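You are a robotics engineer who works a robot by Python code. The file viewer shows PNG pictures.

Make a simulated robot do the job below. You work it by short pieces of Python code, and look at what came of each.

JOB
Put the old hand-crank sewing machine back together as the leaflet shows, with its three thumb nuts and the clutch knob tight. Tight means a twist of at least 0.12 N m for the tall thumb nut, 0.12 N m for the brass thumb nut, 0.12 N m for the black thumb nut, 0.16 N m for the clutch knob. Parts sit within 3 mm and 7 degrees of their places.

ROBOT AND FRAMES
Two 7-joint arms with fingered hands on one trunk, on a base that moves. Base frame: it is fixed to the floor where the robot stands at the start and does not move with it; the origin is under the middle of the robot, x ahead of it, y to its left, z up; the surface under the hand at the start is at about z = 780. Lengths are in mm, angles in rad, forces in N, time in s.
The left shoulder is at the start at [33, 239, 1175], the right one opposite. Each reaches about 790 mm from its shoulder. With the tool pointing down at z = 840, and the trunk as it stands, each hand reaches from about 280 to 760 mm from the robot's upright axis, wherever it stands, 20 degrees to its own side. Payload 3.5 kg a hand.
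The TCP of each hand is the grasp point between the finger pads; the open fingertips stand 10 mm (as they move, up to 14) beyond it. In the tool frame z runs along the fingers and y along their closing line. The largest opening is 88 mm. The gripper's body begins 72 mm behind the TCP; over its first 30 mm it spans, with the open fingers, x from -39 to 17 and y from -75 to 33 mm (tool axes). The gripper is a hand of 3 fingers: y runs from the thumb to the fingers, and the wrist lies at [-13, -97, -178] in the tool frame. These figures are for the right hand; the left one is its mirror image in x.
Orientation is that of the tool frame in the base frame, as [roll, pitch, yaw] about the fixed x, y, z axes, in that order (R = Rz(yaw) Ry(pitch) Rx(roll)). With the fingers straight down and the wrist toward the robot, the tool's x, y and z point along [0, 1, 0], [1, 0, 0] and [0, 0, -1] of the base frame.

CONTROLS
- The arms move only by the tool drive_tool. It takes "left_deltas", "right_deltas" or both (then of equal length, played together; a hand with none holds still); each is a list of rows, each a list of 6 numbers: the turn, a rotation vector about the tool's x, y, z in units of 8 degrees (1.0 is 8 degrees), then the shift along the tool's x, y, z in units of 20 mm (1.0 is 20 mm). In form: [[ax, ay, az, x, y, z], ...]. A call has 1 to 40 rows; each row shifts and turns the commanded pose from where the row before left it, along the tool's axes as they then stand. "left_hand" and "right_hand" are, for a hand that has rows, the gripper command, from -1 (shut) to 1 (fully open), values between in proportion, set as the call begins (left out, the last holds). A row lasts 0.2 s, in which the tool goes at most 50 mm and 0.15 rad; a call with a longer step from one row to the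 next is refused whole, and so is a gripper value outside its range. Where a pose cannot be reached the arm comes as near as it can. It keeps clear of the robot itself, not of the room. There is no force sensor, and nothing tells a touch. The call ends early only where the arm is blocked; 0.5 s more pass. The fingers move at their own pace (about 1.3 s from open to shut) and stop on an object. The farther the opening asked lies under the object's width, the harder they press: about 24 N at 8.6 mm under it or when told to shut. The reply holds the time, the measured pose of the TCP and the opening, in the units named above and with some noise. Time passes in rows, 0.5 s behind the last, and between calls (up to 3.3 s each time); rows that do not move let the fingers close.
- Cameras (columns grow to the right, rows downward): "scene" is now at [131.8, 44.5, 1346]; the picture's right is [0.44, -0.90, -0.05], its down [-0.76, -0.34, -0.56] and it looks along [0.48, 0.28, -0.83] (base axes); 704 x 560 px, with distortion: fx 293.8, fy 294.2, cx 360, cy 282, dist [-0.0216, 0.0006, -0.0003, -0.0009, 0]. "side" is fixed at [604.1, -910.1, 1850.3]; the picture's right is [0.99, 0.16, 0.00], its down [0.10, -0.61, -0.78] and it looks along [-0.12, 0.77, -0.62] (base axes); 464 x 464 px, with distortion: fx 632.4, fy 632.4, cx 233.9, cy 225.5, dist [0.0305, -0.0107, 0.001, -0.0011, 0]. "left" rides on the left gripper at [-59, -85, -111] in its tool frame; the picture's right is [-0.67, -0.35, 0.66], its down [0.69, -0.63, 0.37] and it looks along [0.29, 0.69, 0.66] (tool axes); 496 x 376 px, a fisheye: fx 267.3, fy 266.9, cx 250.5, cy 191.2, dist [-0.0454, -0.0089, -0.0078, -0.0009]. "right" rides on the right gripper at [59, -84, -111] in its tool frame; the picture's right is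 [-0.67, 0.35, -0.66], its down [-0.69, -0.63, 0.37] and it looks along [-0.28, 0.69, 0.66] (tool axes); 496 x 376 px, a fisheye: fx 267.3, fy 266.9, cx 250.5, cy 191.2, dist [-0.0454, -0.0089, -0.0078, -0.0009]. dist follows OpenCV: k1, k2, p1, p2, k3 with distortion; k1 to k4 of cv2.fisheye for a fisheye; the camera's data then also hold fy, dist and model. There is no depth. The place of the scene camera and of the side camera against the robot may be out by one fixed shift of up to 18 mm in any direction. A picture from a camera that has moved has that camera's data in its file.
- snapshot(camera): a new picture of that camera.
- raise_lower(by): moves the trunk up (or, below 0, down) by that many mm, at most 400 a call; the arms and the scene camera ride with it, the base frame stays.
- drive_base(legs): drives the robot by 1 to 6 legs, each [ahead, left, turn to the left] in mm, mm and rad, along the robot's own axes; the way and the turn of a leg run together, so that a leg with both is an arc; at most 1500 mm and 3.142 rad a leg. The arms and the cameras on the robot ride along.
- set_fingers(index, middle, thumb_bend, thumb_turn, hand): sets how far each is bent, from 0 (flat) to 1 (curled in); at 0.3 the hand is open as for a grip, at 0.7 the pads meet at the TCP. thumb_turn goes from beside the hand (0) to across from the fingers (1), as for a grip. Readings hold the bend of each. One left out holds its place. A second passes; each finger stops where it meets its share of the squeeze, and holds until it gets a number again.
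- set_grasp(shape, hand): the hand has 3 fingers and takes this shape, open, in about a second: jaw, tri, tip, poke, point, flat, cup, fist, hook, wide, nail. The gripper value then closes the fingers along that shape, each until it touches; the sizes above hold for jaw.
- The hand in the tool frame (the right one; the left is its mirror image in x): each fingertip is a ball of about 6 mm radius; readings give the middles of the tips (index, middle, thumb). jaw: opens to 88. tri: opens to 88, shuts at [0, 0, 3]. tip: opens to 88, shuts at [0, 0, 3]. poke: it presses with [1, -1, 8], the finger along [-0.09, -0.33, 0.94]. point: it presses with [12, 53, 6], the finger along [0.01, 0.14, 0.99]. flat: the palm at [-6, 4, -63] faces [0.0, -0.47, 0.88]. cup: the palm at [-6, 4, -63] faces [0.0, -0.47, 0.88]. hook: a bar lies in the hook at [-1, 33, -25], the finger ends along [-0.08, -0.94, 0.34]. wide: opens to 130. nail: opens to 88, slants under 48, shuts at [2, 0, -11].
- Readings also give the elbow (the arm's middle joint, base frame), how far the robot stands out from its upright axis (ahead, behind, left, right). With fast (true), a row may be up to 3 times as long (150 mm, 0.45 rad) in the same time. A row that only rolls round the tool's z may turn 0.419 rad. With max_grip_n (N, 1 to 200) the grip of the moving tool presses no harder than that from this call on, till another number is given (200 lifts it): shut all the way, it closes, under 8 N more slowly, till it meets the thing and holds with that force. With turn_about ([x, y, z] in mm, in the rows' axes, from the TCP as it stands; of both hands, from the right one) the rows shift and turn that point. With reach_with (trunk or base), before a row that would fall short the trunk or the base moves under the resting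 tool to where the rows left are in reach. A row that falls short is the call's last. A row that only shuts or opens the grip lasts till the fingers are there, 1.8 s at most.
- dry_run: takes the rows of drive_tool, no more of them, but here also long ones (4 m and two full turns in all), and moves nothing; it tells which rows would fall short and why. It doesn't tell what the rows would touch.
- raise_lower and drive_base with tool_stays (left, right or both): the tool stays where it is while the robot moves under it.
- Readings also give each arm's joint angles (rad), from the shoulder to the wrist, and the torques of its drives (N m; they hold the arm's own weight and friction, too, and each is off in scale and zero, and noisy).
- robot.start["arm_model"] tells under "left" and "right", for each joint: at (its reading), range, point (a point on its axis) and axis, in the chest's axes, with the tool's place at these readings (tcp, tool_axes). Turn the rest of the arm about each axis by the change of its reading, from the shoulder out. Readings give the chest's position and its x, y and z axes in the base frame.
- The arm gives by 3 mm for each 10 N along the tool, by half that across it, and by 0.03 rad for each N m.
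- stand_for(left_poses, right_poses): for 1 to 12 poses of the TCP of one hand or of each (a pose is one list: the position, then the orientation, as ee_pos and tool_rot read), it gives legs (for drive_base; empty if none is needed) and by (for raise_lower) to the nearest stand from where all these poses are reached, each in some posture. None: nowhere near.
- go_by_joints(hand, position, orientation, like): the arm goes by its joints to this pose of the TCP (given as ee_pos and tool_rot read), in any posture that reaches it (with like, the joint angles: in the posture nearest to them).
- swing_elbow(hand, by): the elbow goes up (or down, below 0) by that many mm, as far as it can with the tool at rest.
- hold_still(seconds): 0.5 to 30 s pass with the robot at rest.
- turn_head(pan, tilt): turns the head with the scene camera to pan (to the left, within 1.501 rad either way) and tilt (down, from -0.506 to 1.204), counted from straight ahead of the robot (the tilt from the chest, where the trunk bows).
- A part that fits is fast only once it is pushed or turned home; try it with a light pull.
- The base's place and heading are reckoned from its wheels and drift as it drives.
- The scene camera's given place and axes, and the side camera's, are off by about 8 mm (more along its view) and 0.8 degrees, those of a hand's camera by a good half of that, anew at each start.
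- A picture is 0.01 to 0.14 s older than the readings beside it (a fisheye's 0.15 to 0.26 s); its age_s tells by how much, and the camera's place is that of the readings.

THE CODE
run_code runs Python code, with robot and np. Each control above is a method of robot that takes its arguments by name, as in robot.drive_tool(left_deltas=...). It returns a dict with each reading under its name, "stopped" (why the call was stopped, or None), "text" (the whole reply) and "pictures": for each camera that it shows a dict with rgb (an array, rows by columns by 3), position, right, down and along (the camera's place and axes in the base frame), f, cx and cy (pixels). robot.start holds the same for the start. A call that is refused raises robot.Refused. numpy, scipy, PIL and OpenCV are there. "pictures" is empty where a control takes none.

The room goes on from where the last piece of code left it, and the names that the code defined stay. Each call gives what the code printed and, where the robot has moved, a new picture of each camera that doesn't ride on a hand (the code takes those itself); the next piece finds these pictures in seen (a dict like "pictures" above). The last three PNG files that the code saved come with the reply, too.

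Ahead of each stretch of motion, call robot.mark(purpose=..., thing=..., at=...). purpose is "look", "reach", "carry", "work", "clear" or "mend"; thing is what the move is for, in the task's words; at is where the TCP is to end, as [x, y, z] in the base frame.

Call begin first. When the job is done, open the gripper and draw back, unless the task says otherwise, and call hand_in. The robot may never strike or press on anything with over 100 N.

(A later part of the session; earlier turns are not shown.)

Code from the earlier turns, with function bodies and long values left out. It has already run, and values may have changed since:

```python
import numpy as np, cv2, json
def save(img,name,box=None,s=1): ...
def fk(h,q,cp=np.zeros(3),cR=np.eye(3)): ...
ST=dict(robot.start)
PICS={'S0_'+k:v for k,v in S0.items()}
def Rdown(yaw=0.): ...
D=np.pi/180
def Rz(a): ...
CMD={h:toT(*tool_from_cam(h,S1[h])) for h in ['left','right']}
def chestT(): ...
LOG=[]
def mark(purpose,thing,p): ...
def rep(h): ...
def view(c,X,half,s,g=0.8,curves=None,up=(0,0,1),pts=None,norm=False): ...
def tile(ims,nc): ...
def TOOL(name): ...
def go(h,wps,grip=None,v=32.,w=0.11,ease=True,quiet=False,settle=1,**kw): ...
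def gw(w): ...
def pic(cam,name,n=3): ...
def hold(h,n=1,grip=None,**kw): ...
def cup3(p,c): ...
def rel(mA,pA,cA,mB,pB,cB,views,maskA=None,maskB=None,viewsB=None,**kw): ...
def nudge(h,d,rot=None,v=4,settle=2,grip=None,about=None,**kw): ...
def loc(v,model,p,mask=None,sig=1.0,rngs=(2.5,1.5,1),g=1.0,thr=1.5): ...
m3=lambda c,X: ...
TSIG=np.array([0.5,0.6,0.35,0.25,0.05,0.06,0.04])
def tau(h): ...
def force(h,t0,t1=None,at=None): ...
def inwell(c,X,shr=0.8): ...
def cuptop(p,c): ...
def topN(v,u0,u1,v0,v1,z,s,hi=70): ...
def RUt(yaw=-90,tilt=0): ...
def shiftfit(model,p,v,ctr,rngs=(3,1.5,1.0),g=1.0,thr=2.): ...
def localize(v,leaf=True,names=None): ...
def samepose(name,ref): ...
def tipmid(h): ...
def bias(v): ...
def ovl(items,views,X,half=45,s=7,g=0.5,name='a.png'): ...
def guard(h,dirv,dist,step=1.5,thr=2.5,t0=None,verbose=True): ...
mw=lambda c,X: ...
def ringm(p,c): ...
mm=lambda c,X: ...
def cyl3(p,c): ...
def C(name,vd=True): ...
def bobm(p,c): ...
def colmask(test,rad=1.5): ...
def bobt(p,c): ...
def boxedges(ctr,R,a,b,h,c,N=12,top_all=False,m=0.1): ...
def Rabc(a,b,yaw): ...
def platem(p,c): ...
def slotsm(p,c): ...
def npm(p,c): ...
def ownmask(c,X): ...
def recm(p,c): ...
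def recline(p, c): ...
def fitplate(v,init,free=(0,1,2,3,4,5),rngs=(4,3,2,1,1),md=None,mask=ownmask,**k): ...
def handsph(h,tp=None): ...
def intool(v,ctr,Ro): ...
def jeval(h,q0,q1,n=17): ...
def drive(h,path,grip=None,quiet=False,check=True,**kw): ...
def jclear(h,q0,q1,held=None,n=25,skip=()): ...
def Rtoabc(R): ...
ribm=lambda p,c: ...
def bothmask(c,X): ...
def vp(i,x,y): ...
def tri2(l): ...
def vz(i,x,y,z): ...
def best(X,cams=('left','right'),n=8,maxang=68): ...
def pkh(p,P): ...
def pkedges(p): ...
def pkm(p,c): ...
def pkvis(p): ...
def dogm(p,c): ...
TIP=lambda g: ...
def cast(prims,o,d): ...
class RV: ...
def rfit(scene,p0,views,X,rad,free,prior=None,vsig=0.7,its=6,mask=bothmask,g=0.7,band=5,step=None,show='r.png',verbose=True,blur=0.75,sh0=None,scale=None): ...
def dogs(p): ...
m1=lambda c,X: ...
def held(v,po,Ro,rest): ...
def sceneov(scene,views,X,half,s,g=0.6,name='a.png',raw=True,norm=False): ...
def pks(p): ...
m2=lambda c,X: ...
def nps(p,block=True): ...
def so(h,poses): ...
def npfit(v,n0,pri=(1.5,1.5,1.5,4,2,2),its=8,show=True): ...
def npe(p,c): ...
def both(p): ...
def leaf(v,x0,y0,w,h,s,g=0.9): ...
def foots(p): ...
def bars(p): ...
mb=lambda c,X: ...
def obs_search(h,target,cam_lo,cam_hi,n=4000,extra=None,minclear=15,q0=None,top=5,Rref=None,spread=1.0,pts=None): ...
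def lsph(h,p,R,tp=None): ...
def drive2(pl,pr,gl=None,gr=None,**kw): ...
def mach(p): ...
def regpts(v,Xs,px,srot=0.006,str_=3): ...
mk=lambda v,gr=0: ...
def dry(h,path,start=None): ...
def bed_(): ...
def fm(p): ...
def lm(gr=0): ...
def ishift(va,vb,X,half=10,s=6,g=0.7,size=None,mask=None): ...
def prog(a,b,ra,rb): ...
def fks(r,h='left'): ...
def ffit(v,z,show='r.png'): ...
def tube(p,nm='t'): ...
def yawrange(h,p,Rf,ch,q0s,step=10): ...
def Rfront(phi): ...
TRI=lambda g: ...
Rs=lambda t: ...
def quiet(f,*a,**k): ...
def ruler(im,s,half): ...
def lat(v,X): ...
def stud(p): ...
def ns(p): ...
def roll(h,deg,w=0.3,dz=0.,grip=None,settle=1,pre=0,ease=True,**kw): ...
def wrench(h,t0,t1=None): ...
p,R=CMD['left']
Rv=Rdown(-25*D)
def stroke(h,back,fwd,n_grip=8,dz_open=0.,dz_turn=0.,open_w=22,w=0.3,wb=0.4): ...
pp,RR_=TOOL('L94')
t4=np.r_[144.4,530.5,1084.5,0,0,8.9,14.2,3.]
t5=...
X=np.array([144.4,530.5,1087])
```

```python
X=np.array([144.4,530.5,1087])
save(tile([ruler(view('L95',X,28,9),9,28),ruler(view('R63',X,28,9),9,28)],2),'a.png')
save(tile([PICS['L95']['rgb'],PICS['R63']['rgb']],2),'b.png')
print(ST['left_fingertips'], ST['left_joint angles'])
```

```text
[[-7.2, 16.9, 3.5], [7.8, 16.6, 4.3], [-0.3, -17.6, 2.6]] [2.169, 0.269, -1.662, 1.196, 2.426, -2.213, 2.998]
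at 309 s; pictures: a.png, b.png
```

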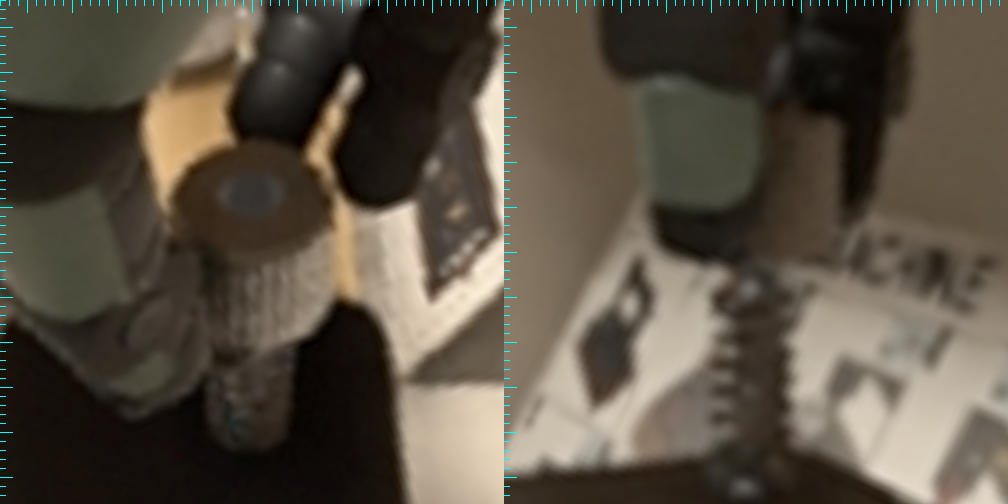

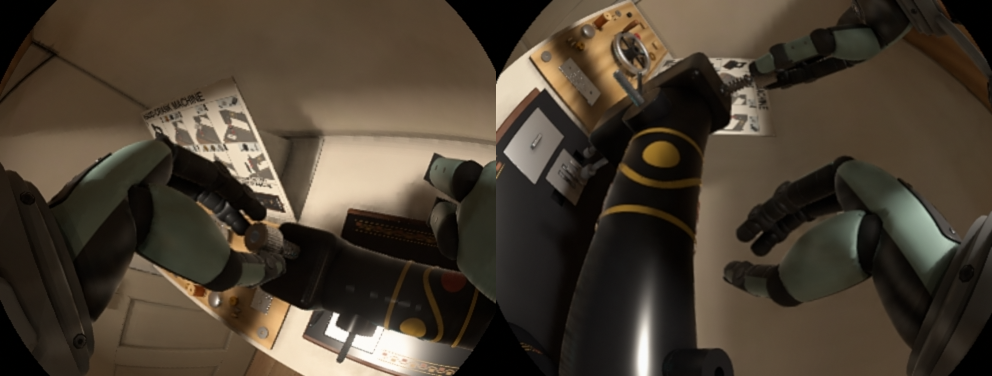

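```python
mark('work','tall thumb nut',CMD['left'][0])
T_open=tau('left')
hold('left',2,grip=-1,max_grip_n=8)
def circ3(T):
    T=np.array(T)[:,:2]; A=np.c_[2*T,np.ones(3)]; s=np.linalg.solve(A,(T**2).sum(1)); return s[:2].round(2),round(float(np.sqrt(s[2]+s[:2]@s[:2])),2)
print(ST['left_fingertips'],circ3(ST['left_fingertips']),wrench('left',T_open))
pic('right','R64'); samepose('R64','R52'); pic('left','L96')
save(tile([ruler(view('L96',X,28,9),9,28),ruler(view('R64',X,28,9),9,28)],2),'a.png')
```

```text
left t 310.3 pos [ 144.36  528.84 1095.4 ] err [-0.17  0.41 -1.23] rot err deg [-0.12  0.33 -0.04] w 8.7 q [2.169, 0.269, -1.662, 1.196, 2.426, -2.213, 2.998] elb [ -48.  347. 1315.] chest z 1174.0
[[-8.4, 11.2, 3.9], [7.3, 9.1, 2.4], [-0.1, -12.3, 2.9]] (array([-1.87,  0.29]), 12.71) (array([ 0.9, -0.7, -1.1]), array([-0.07, -0.26,  0.18]), 0.128)
at 310 s; pictures: scene, side, a.png
```

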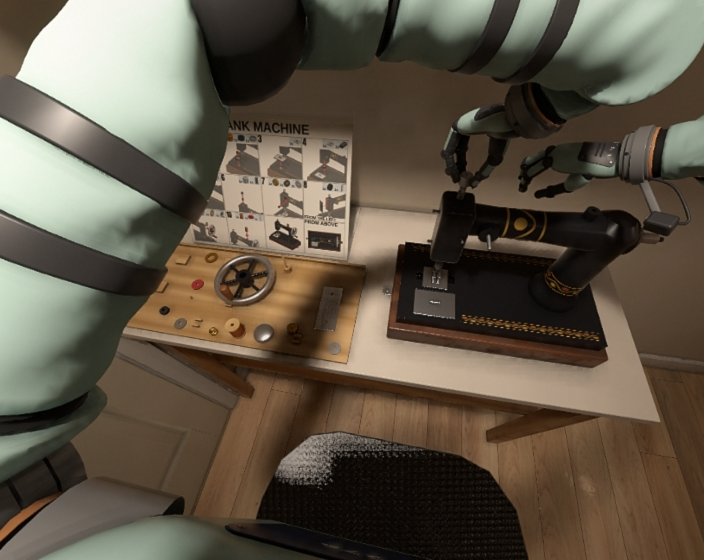

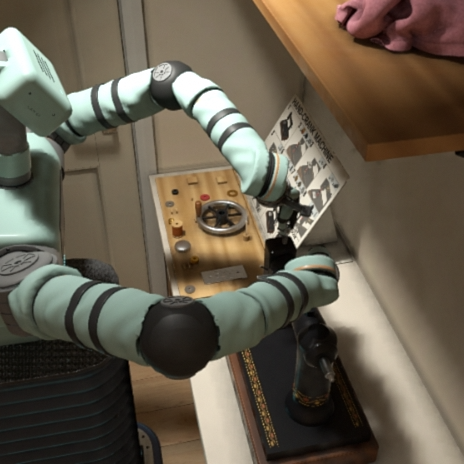

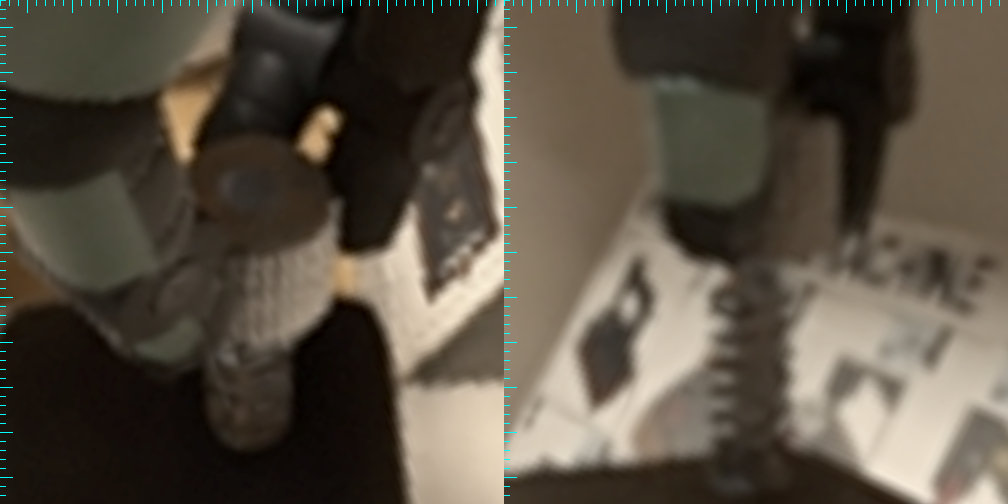

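```python
def turn(h,deg,c=(0,0),dz=0.,w=0.14,grip=None,settle=1,pre=0,shift=(0,0,0),**kw):
    """turn about the tool-z-parallel axis through tool point c, advancing dz along tool z; shift = extra table-frame shift"""
    p,R=CMD[h]; a=deg*D; n=max(1,int(np.ceil(abs(a)/w))); c=np.r_[c[0],c[1],0.]
    wts=np.ones(n+(1 if n>2 else 0))
    if len(wts)>n: wts[0]=wts[-1]=0.5
    cum=np.cumsum(wts)/wts.sum(); path=[(p,R)]*pre; a0=p+R@c
    for s in cum:
        Rn=R@Rz(a*s); path.append((a0-Rn@c+R[:,2]*dz*s+np.array(shift,float)*s,Rn))
    return drive(h,path+[path[-1]]*settle,grip,**kw)
T_closed=tau('left')
turn('left',175,c=(-1.6,0.2),dz=0.8)
print(ST['left_fingertips'],circ3(ST['left_fingertips']))
T_end=tau('left')
pic('right','R65'); samepose('R65','R52'); pic('left','L97')
save(tile([ruler(view('L97',X,28,9),9,28),ruler(view('R65',X,28,9),9,28)],2),'a.png')
```

```text
left t 315.2 pos [ 146.28  530.26 1094.3 ] err [ 0.36 -1.08 -1.53] rot err deg [-0.26 -0.22  0.21] w 8.6 q [1.613, 0.354, -0.792, 0.963, 2.534, -2.039, -0.417] elb [-120.  386. 1184.] chest z 1174.5
[[-6.8, 10.9, 3.2], [7.6, 9.8, 2.8], [1.0, -11.9, 2.4]] (array([-0.36,  0.37]), 12.34)
at 315 s; pictures: scene, side, a.png
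```

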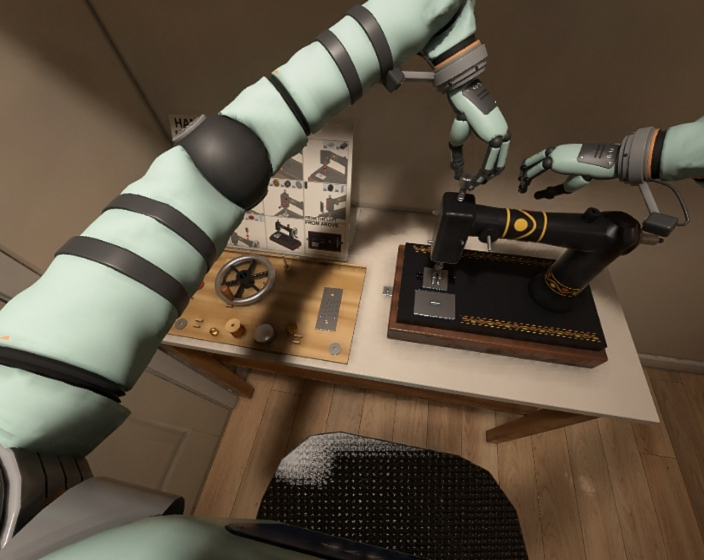

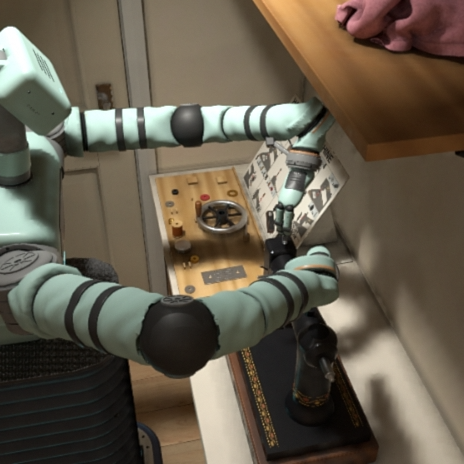

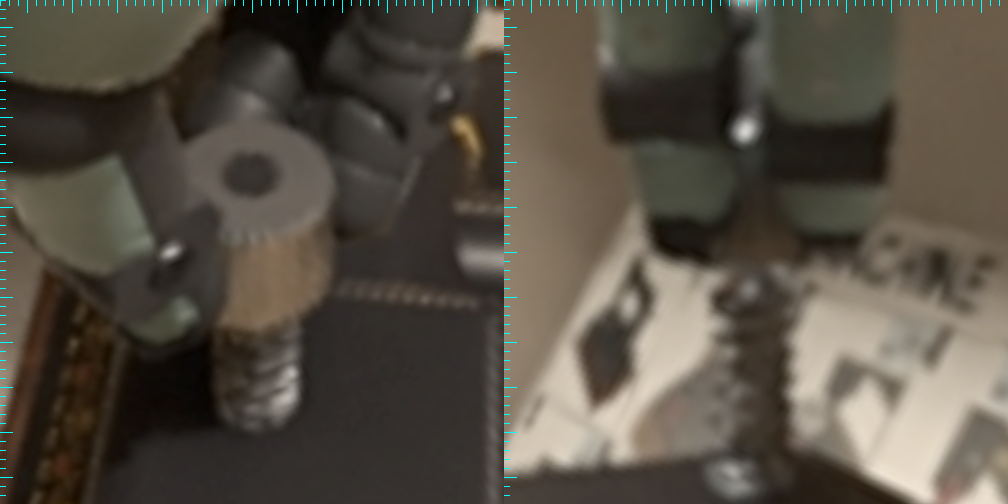

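```python
Xg=np.array([144.4,530.5,1078])
names=[n for n in ['R57','R58','R59','R60','R61','R62','R63','R64','R65'] if n in PICS]
save(tile([ruler(view(n,Xg,(13,22),11,norm=99.5),11,22) for n in names],5),'a.png'); print(names)
```

```text
['R57', 'R58', 'R59', 'R60', 'R61', 'R62', 'R63', 'R64', 'R65']
at 315 s; pictures: a.png
```

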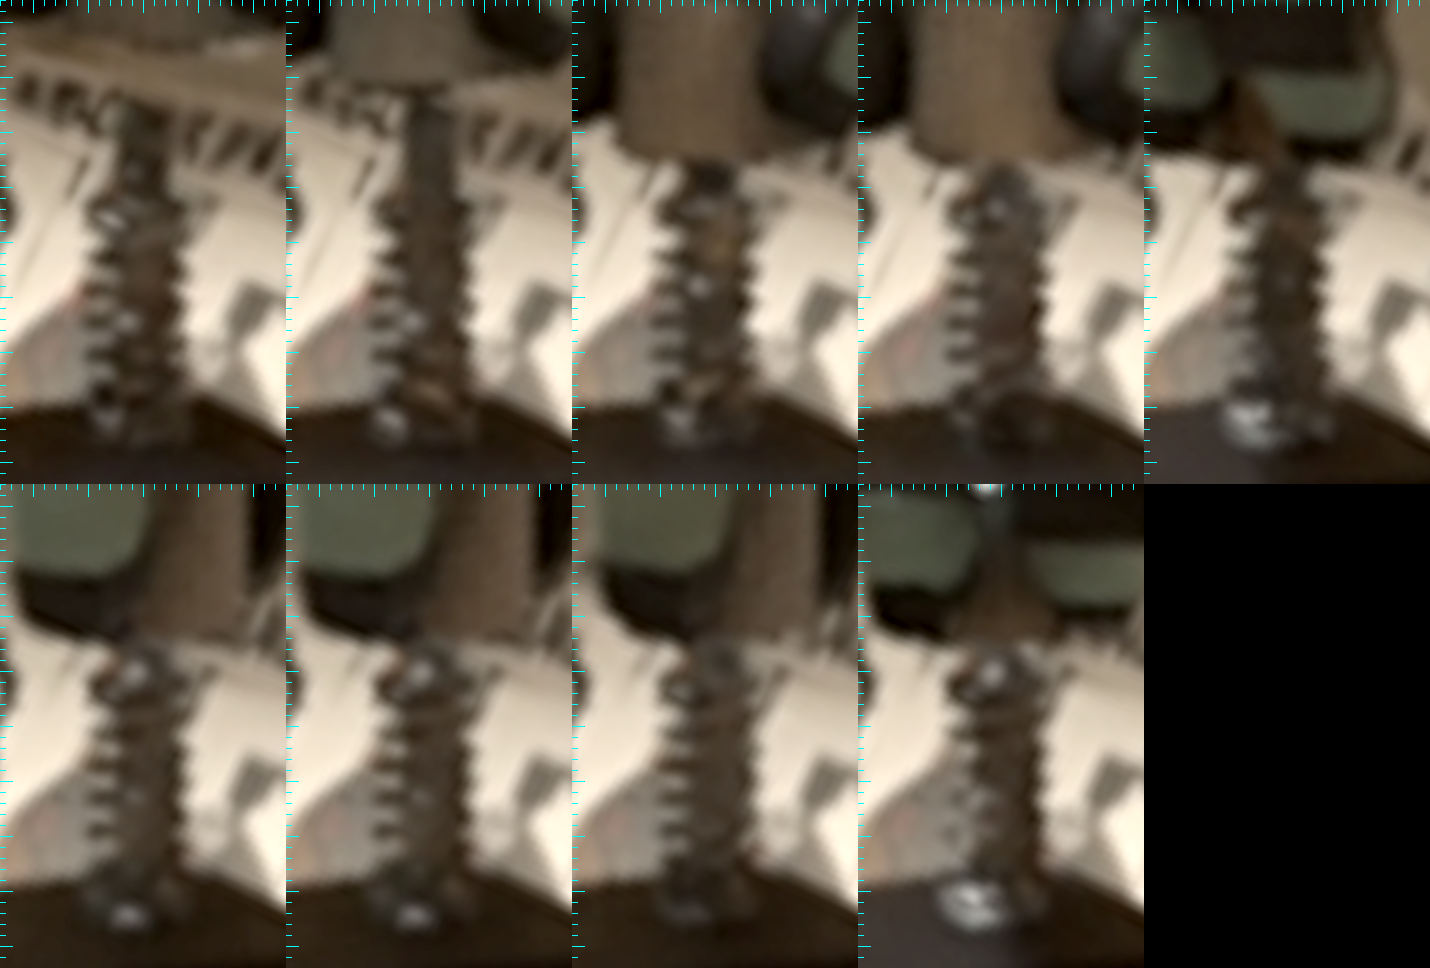

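```python
Xs=np.array([144.4,530.5,1070])
sh={}
for n in ['R59','R60','R61','R62','R63','R64','R65']:
    sh[n]=ishift('R60',n,Xs,half=(16,10))[0]; print(n,ishift('R60',n,Xs,half=(16,10)), ishift('R60',n,[144.4,530.5,1055],half=(25,15)))
def regview(n,ref,X,half,s,shv,**kw):
    ca=C(ref); cb=dict(ca); cb['rgb']=PICS[n]['rgb']; X=np.array(X,float); a=X-ca['position']; a/=np.linalg.norm(a); ex=np.cross(a,[0,0,1.]); ex/=np.linalg.norm(ex); ey=np.cross(a,ex)
    return view(cb,X+ex*shv[0]+ey*shv[1],half,s,**kw)
ims=[]
for n in ['R60','R61','R63','R65']:
    im=ruler(regview(n,'R60',[144.4,530.5,1083],(12,9),24,sh[n],g=0.6),24,12)
    for y in (216-24*1,216,216+24*1): im[y,::4]=(255,0,0)
    ims.append(im)
save(tile(ims,2),'a.png')
```

```text
R59 (array([-0.34, -0.11]), 0.984) (array([-0.4 , -0.14]), 0.994)
R60 (array([0., 0.]), 1.0) (array([-0., -0.]), 1.0)
R61 (array([-0.28, -0.18]), 0.971) (array([-0.31, -0.21]), 0.98)
R62 (array([-0.06, -0.89]), 0.99) (array([-0.19, -0.8 ]), 0.978)
R63 (array([-0.06, -0.89]), 0.99) (array([-0.19, -0.8 ]), 0.978)
R64 (array([-0.16, -0.88]), 0.99) (array([-0.32, -0.89]), 0.98)
R65 (array([-0.01, -0.96]), 0.968) (array([-0.15, -0.93]), 0.977)
at 315 s; pictures: a.png
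```

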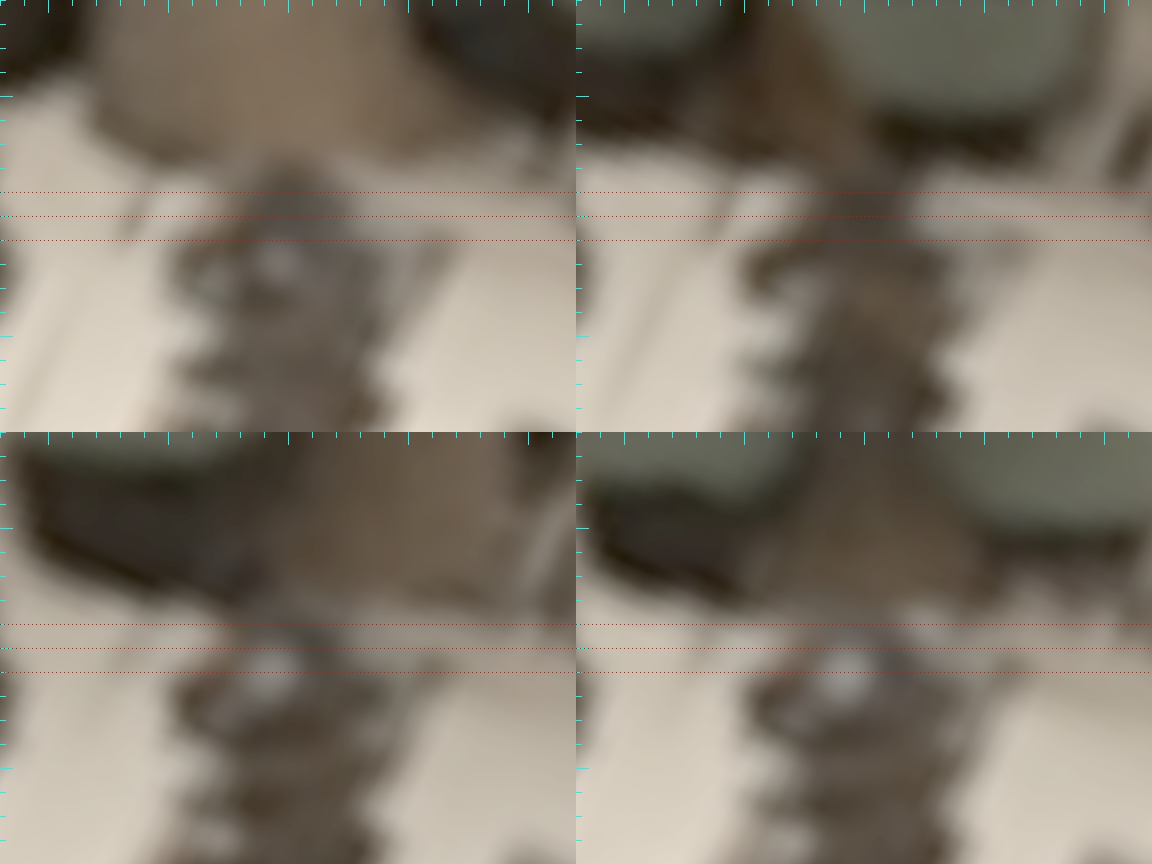

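```python
def stroke2(h,centre,back,fwd,n_grip=8,open_w=22,w=0.3,wb=0.4,dz=0.):
    p,R=CMD[h]; centre=np.array(centre,float)
    # open, step to the centre, roll back
    a=-back*D; n=int(np.ceil(abs(a)/wb)); wts=np.ones(n+1); wts[0]=wts[-1]=0.5; cum=np.cumsum(wts)/wts.sum()
    path=[(centre,R)]+[(centre,R@Rz(a*c)) for c in cum]
    drive(h,path,grip=gw(open_w),quiet=True)
    t0=tau(h)
    hold(h,2,grip=-1,max_grip_n=n_grip,quiet=True); A=ST[h+'_fingertips']
    roll(h,fwd,w=w,dz=dz,settle=1,quiet=True); B=ST[h+'_fingertips']
    print('t',ST['clock'],'tips',A,circ3(A),'->',B,circ3(B),'tau',ST[h+'_joint torques'][4:],'q7',ST[h+'_joint angles'][6])
def gapview(n):
    pic('right',n); samepose(n,'R52'); s=ishift('R60',n,Xs,half=(16,10))[0]
    im=ruler(regview(n,'R60',[144.4,530.5,1083],(12,9),20,s,g=0.6),20,12)
    for y in (180-20,180,180+20): im[y,::4]=(255,0,0)
    return im
print(T_end[4:],T_closed[4:],T_open[4:])
mark('work','tall thumb nut',[145.4,530.5,1095.5])
stroke2('left',[145.4,530.5,1095.6],170,170,dz=0.4)
i1=gapview('R66')
save(tile([i1],1),'a.png')
```

```text
[ 0.15  0.23 -0.03] [-0.23 -0.52  0.  ] [-0.23 -0.27 -0.01]
t 322.0 tips [[-7.6, 9.7, 4.2], [7.7, 10.1, 2.8], [0.2, -13.0, 2.1]] (array([ 0.32, -0.27]), 12.73) -> [[-9.5, 9.7, 4.2], [6.7, 11.4, 3.4], [1.1, -12.3, 3.3]] (array([-0.35,  0.55]), 12.94) tau [0.3, 0.12, 0.06] q7 -0.421
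at 322 s; pictures: scene, side, a.png
```

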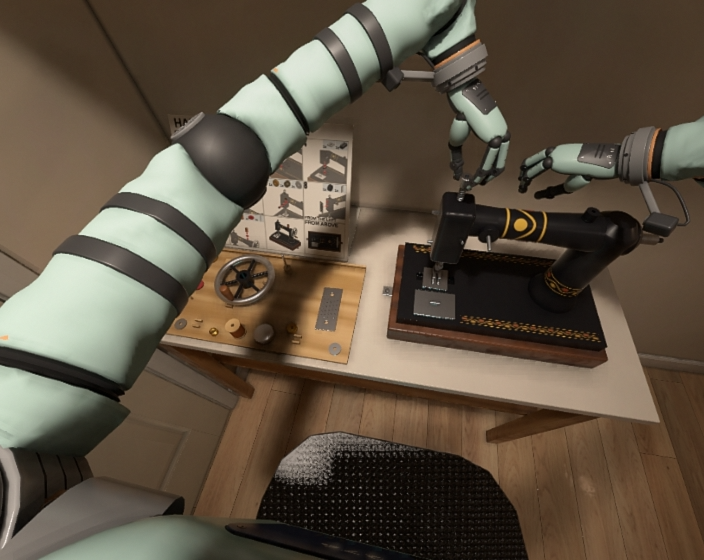

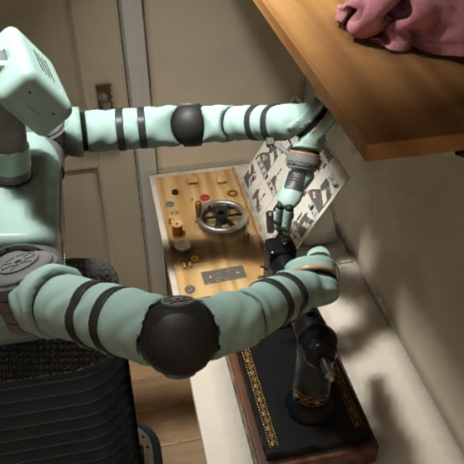

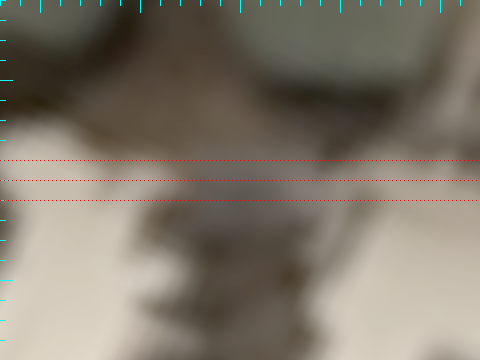

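```python
rs=[robot.snapshot(camera='left') for i in range(6)]
for r in rs: print(r['clock'] if 'clock' in r else None, r.get('left_fingertips'), r.get('left_joint torques'))
print(rs[0].keys())
```

```text
None None None
None None None
None None None
None None None
None None None
None None None
dict_keys(['stopped', 'text', 'taken', 'pictures'])
at 322 s; pictures: none, as the robot has not moved
```

```python
ims=[i1]
for k in range(2):
    stroke2('left',CMD['left'][0],170,170,dz=0.4)
    ims.append(gapview('R%d'%(67+k)))
save(tile(ims,3),'a.png'); print(CMD['left'][0])
```

```text
t 329.9 tips [[-7.3, 11.1, 4.0], [8.4, 9.5, 3.6], [-0.1, -14.9, 1.9]] (array([-0.61, -1.04]), 13.87) -> [[-6.9, 9.9, 3.7], [6.1, 11.0, 2.5], [0.4, -13.3, 1.8]] (array([ 0.53, -0.51]), 12.79) tau [0.0, -0.05, -0.01] q7 -0.429
t 337.4 tips [[-8.0, 10.6, 3.2], [7.1, 11.1, 3.3], [-0.7, -12.7, 1.4]] (array([-0.1 ,  0.28]), 13.0) -> [[-7.7, 10.8, 4.3], [8.2, 11.1, 3.1], [-0.1, -11.6, 2.8]] (array([0.44, 1.07]), 12.68) tau [0.05, 0.3, 0.02] q7 -0.429
[ 145.4  530.5 1094.4]
at 337 s; pictures: scene, side, a.png
```

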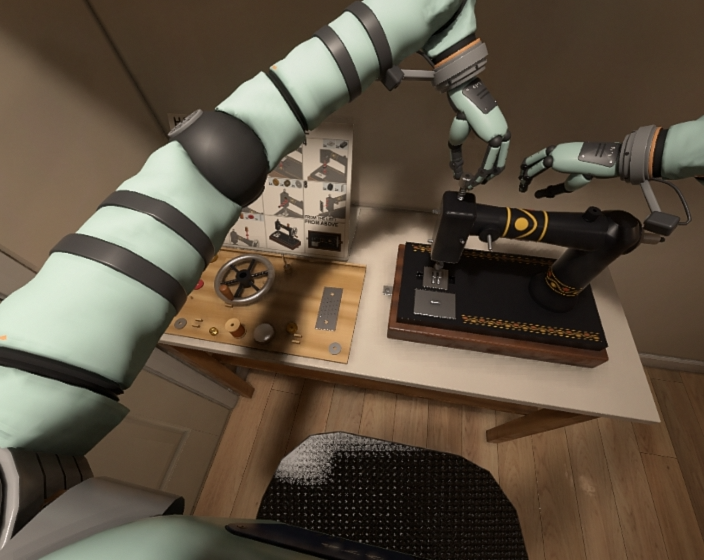

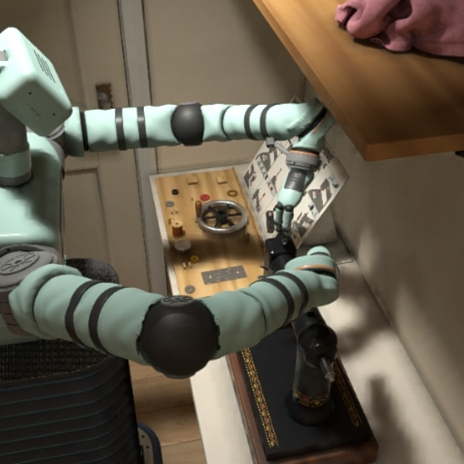

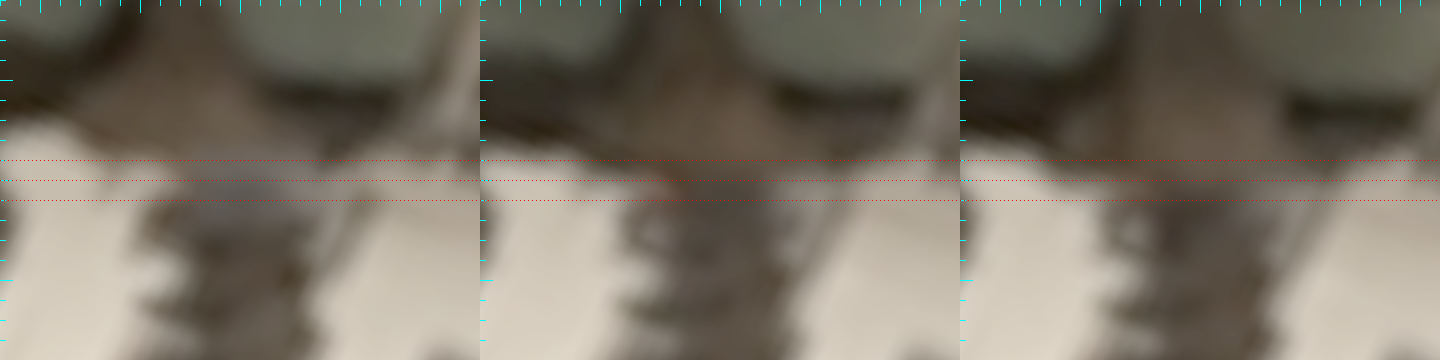

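```python
ims=[ims[-1]]
stroke2('left',CMD['left'][0],170,170,n_grip=14,dz=0.4)
print(wrench('left',T_end))
ims.append(gapview('R69'))
save(tile(ims,3),'a.png'); print(CMD['left'][0])
```

```text
t 345.2 tips [[-7.5, 9.6, 3.4], [7.9, 9.9, 2.2], [0.2, -13.8, 3.1]] (array([ 0.4 , -0.77]), 13.04) -> [[-7.4, 10.5, 4.4], [7.5, 10.5, 2.3], [0.0, -11.7, 2.0]] (array([0.05, 0.65]), 12.35) tau [0.3, 0.09, 0.01] q7 -0.436
(array([ 2.7, -1. , -2.6]), array([ 0.23,  0.19, -0.1 ]), 0.132)
[ 145.4  530.5 1094. ]
at 345 s; pictures: scene, side, a.png
```

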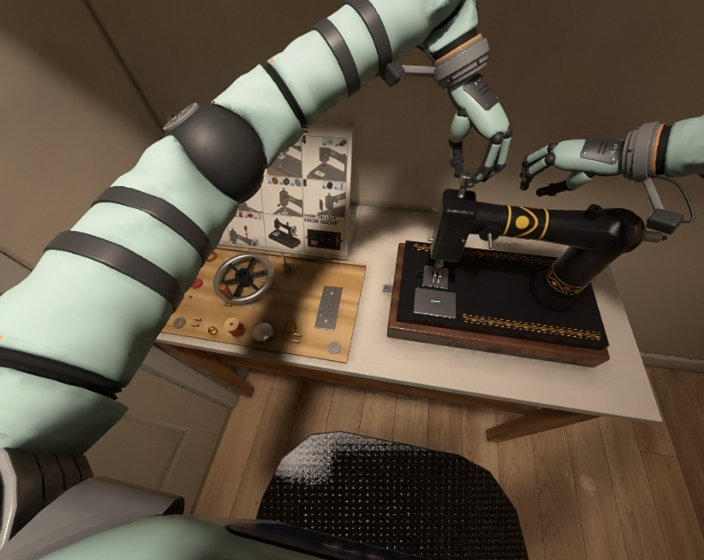

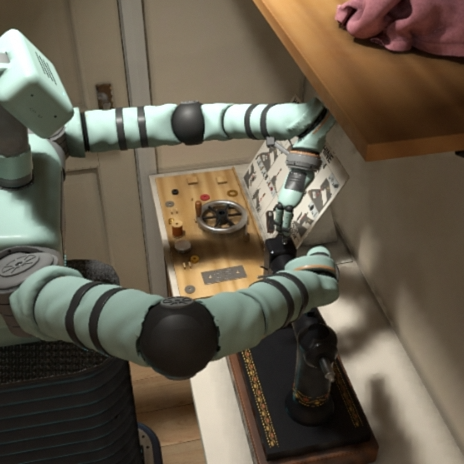

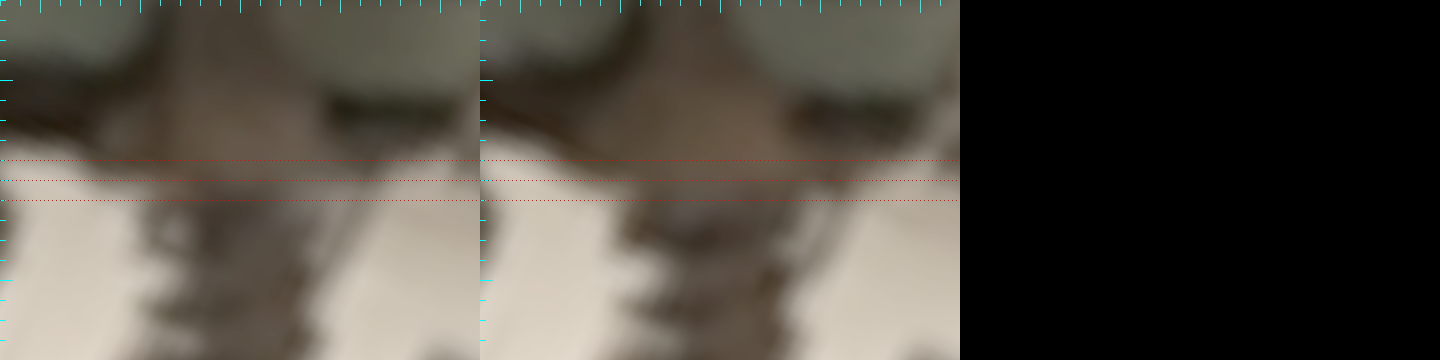

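```python
ims=[ims[-1]]
stroke2('left',CMD['left'][0],170,170,n_grip=14,dz=0.4)
print(wrench('left',T_end), ST['chest position'], ST['left_joint torques'])
ims.append(gapview('R70'))
save(tile(ims,3),'a.png'); print(CMD['left'][0])
```

```text
t 352.7 tips [[-6.9, 10.3, 4.0], [6.8, 9.0, 3.4], [0.2, -13.9, 1.8]] (array([-1.07, -1.13]), 12.83) -> [[-6.9, 10.3, 4.0], [7.8, 8.8, 2.3], [-0.2, -12.9, 1.9]] (array([-0.57, -0.44]), 12.47) tau [0.13, -0.27, 0.01] q7 -0.445
(array([ 3.5, -0.7, -0.1]), array([ 0.24,  0.32, -0.19]), 0.132) [62.1, -84.0, 1171.0] [15.31, 5.52, 4.41, 1.15, 0.13, -0.27, 0.01]
[ 145.4  530.5 1093.6]
at 353 s; pictures: scene, side, a.png
```

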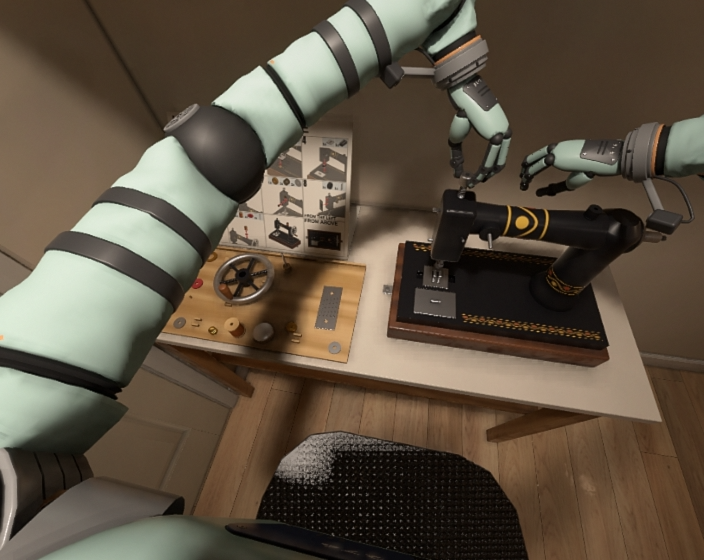

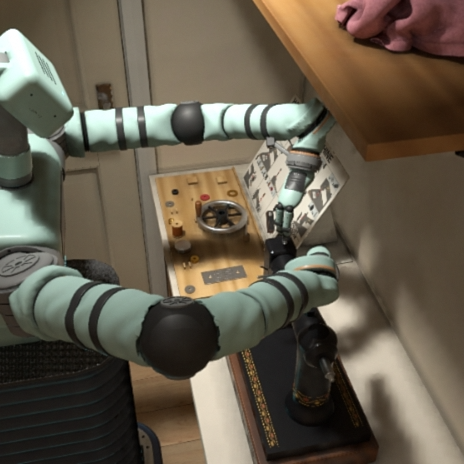

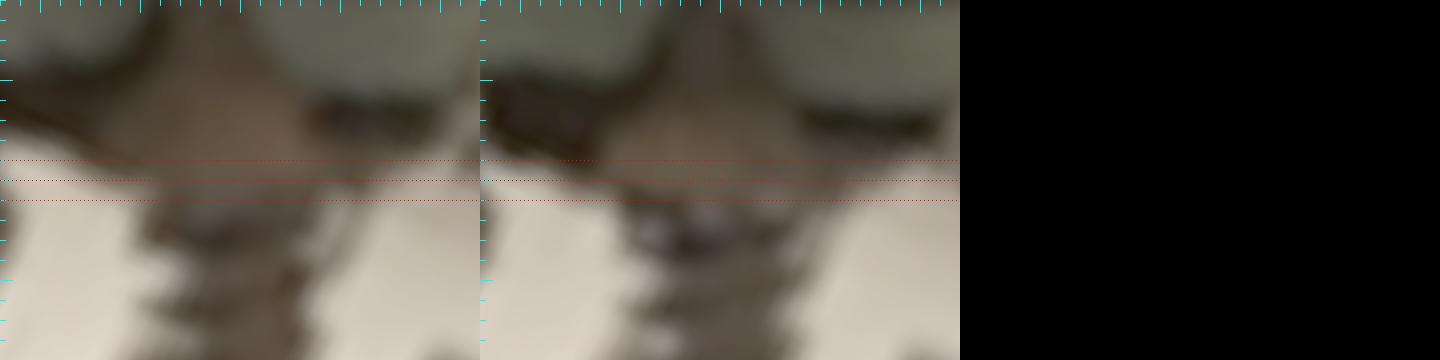

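```python
ims=[ims[-1]]
stroke2('left',CMD['left'][0],170,170,n_grip=14,dz=0.4)
print(wrench('left',T_end), ST['chest position'], ST['left_joint torques']); rep('left')
ims.append(gapview('R71'))
save(tile(ims,3),'a.png'); print(CMD['left'][0])
```

```text
t 360.4 tips [[-8.1, 8.6, 3.2], [7.1, 9.5, 2.9], [-0.2, -13.4, 1.3]] (array([ 0.09, -0.88]), 12.53) -> [[-8.7, 8.8, 3.4], [5.8, 11.1, 2.8], [-1.3, -12.4, 2.3]] (array([ 0.13, -0.01]), 12.47) tau [-0.68, -0.26, -0.16] q7 -0.454
(array([ 3.6, -6.5, -0.9]), array([ 0.3 ,  0.26, -0.14]), 0.132) [59.6, -86.2, 1173.1] [15.55, 7.35, 4.91, -0.11, -0.68, -0.26, -0.16]
left t 360.4 pos [ 144.03  528.54 1093.1 ] err [-1.37 -1.96 -0.1 ] rot err deg [-0.18 -0.2   0.26] w 10.6 q [1.635, 0.387, -0.867, 0.981, 2.574, -1.977, -0.454] elb [-128.  390. 1192.] chest z 1173.1
[ 145.4  530.5 1093.2]
at 360 s; pictures: scene, side, a.png
```

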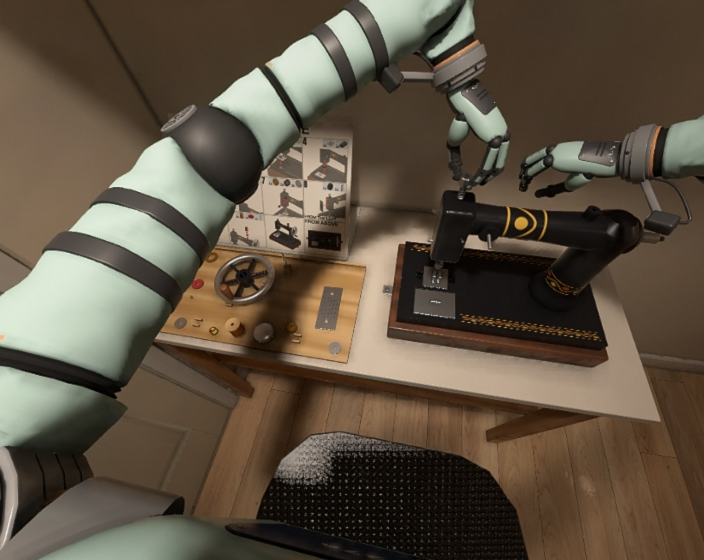

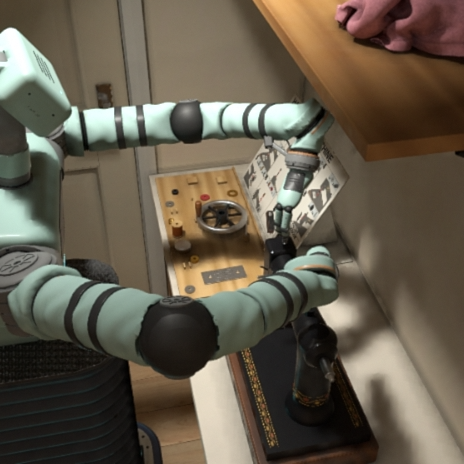

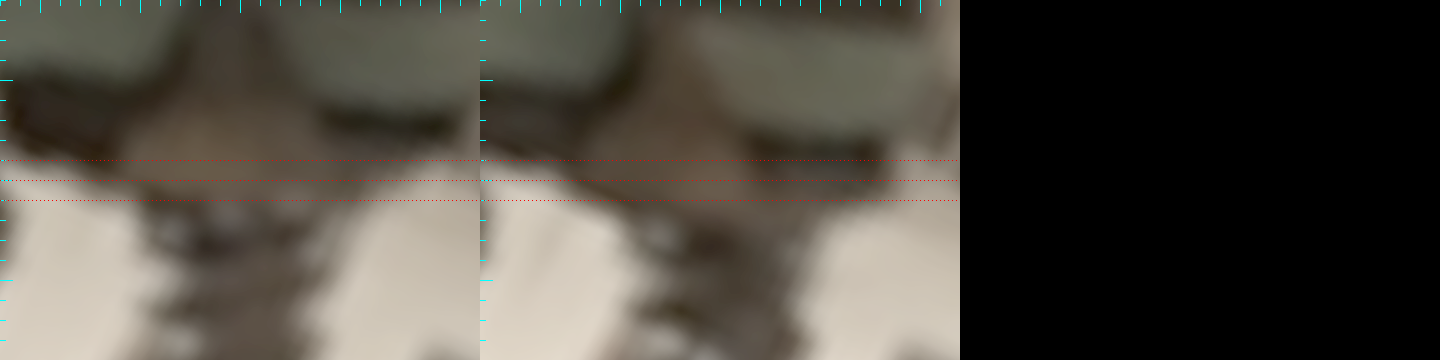

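```python
pic('left','L98')
Xg=np.array([144.4,530.5,1080])
print(ishift('R60','R71',Xs,half=(16,10)),ishift('R60','R70',Xs,half=(16,10)))
save(tile([ruler(view(n,Xg,(24,32),9,norm=99.5),9,32) for n in ['R70','R71','L98']],3),'a.png')
for h,c,r in LOG[-10:]: print(r['clock'],r['left_joint torques'],r['left_joint angles'][6],r['left_fingertips'])
```

```text
(array([ 0.21, -0.79]), 0.975) (array([-0.08, -0.98]), 0.968)
337.4 [16.44, 4.66, 5.05, 1.24, 0.05, 0.3, 0.02] -0.429 [[-7.7, 10.8, 4.3], [8.2, 11.1, 3.1], [-0.1, -11.6, 2.8]]
340.7 [13.05, 7.61, 4.61, -2.78, -0.24, -0.29, -0.03] 2.873 [[-7.6, 18.4, 4.3], [7.3, 16.6, 3.9], [-0.3, -16.9, 3.1]]
342.2 [13.24, 8.87, 3.87, -3.41, -0.57, -0.63, 0.06] 2.871 [[-7.5, 9.6, 3.4], [7.9, 9.9, 2.2], [0.2, -13.8, 3.1]]
345.2 [16.29, 5.82, 5.6, 1.46, 0.3, 0.09, 0.01] -0.436 [[-7.4, 10.5, 4.4], [7.5, 10.5, 2.3], [0.0, -11.7, 2.0]]
348.5 [13.34, 6.74, 4.27, -2.75, -0.21, -0.39, -0.02] 2.864 [[-7.4, 18.0, 4.2], [7.4, 17.9, 3.5], [0.0, -17.9, 1.8]]
349.8 [13.4, 7.13, 4.57, -3.84, -0.48, -0.4, 0.09] 2.861 [[-6.9, 10.3, 4.0], [6.8, 9.0, 3.4], [0.2, -13.9, 1.8]]
352.7 [15.31, 5.52, 4.41, 1.15, 0.13, -0.27, 0.01] -0.445 [[-6.9, 10.3, 4.0], [7.8, 8.8, 2.3], [-0.2, -12.9, 1.9]]
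356.0 [13.56, 6.57, 4.53, -3.2, -0.19, -0.34, 0.02] 2.855 [[-7.0, 16.9, 3.4], [8.2, 17.8, 2.5], [-0.3, -19.1, 2.4]]
357.6 [13.42, 6.78, 4.45, -2.95, -0.01, -0.42, -0.02] 2.852 [[-8.1, 8.6, 3.2], [7.1, 9.5, 2.9], [-0.2, -13.4, 1.3]]
360.4 [15.55, 7.35, 4.91, -0.11, -0.68, -0.26, -0.16] -0.454 [[-8.7, 8.8, 3.4], [5.8, 11.1, 2.8], [-1.3, -12.4, 2.3]]
at 360 s; pictures: a.png
```

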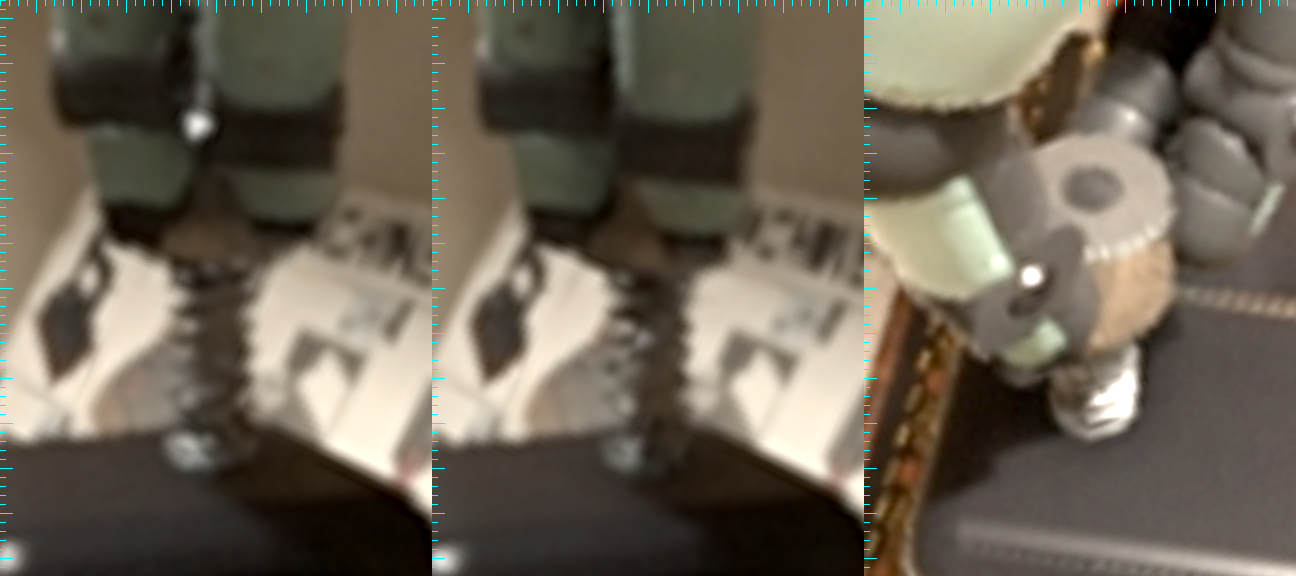

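```python
cp,cR=chestT(); p,R,pts,axs=fk('left',ST['left_joint angles'],cp,cR)
print('axes in tool',(axs@R).round(2)[4:],'pts in tool',((pts-p)@R).round(0)[4:])
T_load=tau('left')
roll('left',-60,w=0.35,grip=gw(22),pre=2,settle=1)
T0=tau('left'); print(T0)
pic('right','R72'); samepose('R72','R52'); pic('left','L99')
save(tile([ruler(view(n,Xg,(24,32),9,norm=99.5),9,32) for n in ['R71','R72','L99']],3),'a.png')
```

```text
axes in tool [[-0.89 -0.33  0.31]
 [-0.78  0.   -0.63]
 [ 0.   -0.6  -0.8 ]] pts in tool [[-161. -161. -118.]
 [  13.  -97. -178.]
 [  13.  -64. -134.]]
left t 363.0 pos [ 142.99  531.17 1091.7 ] err [-2.41  0.67 -1.5 ] rot err deg [-0.08 -0.09  0.31] w 21.4 q [1.614, 0.654, -1.033, 1.593, 1.852, -1.382, 0.641] elb [-205.  379. 1209.] chest z 1175.2
[13.91  4.7   6.67  0.21  0.15  0.14  0.04]
at 363 s; pictures: scene, side, a.png
```

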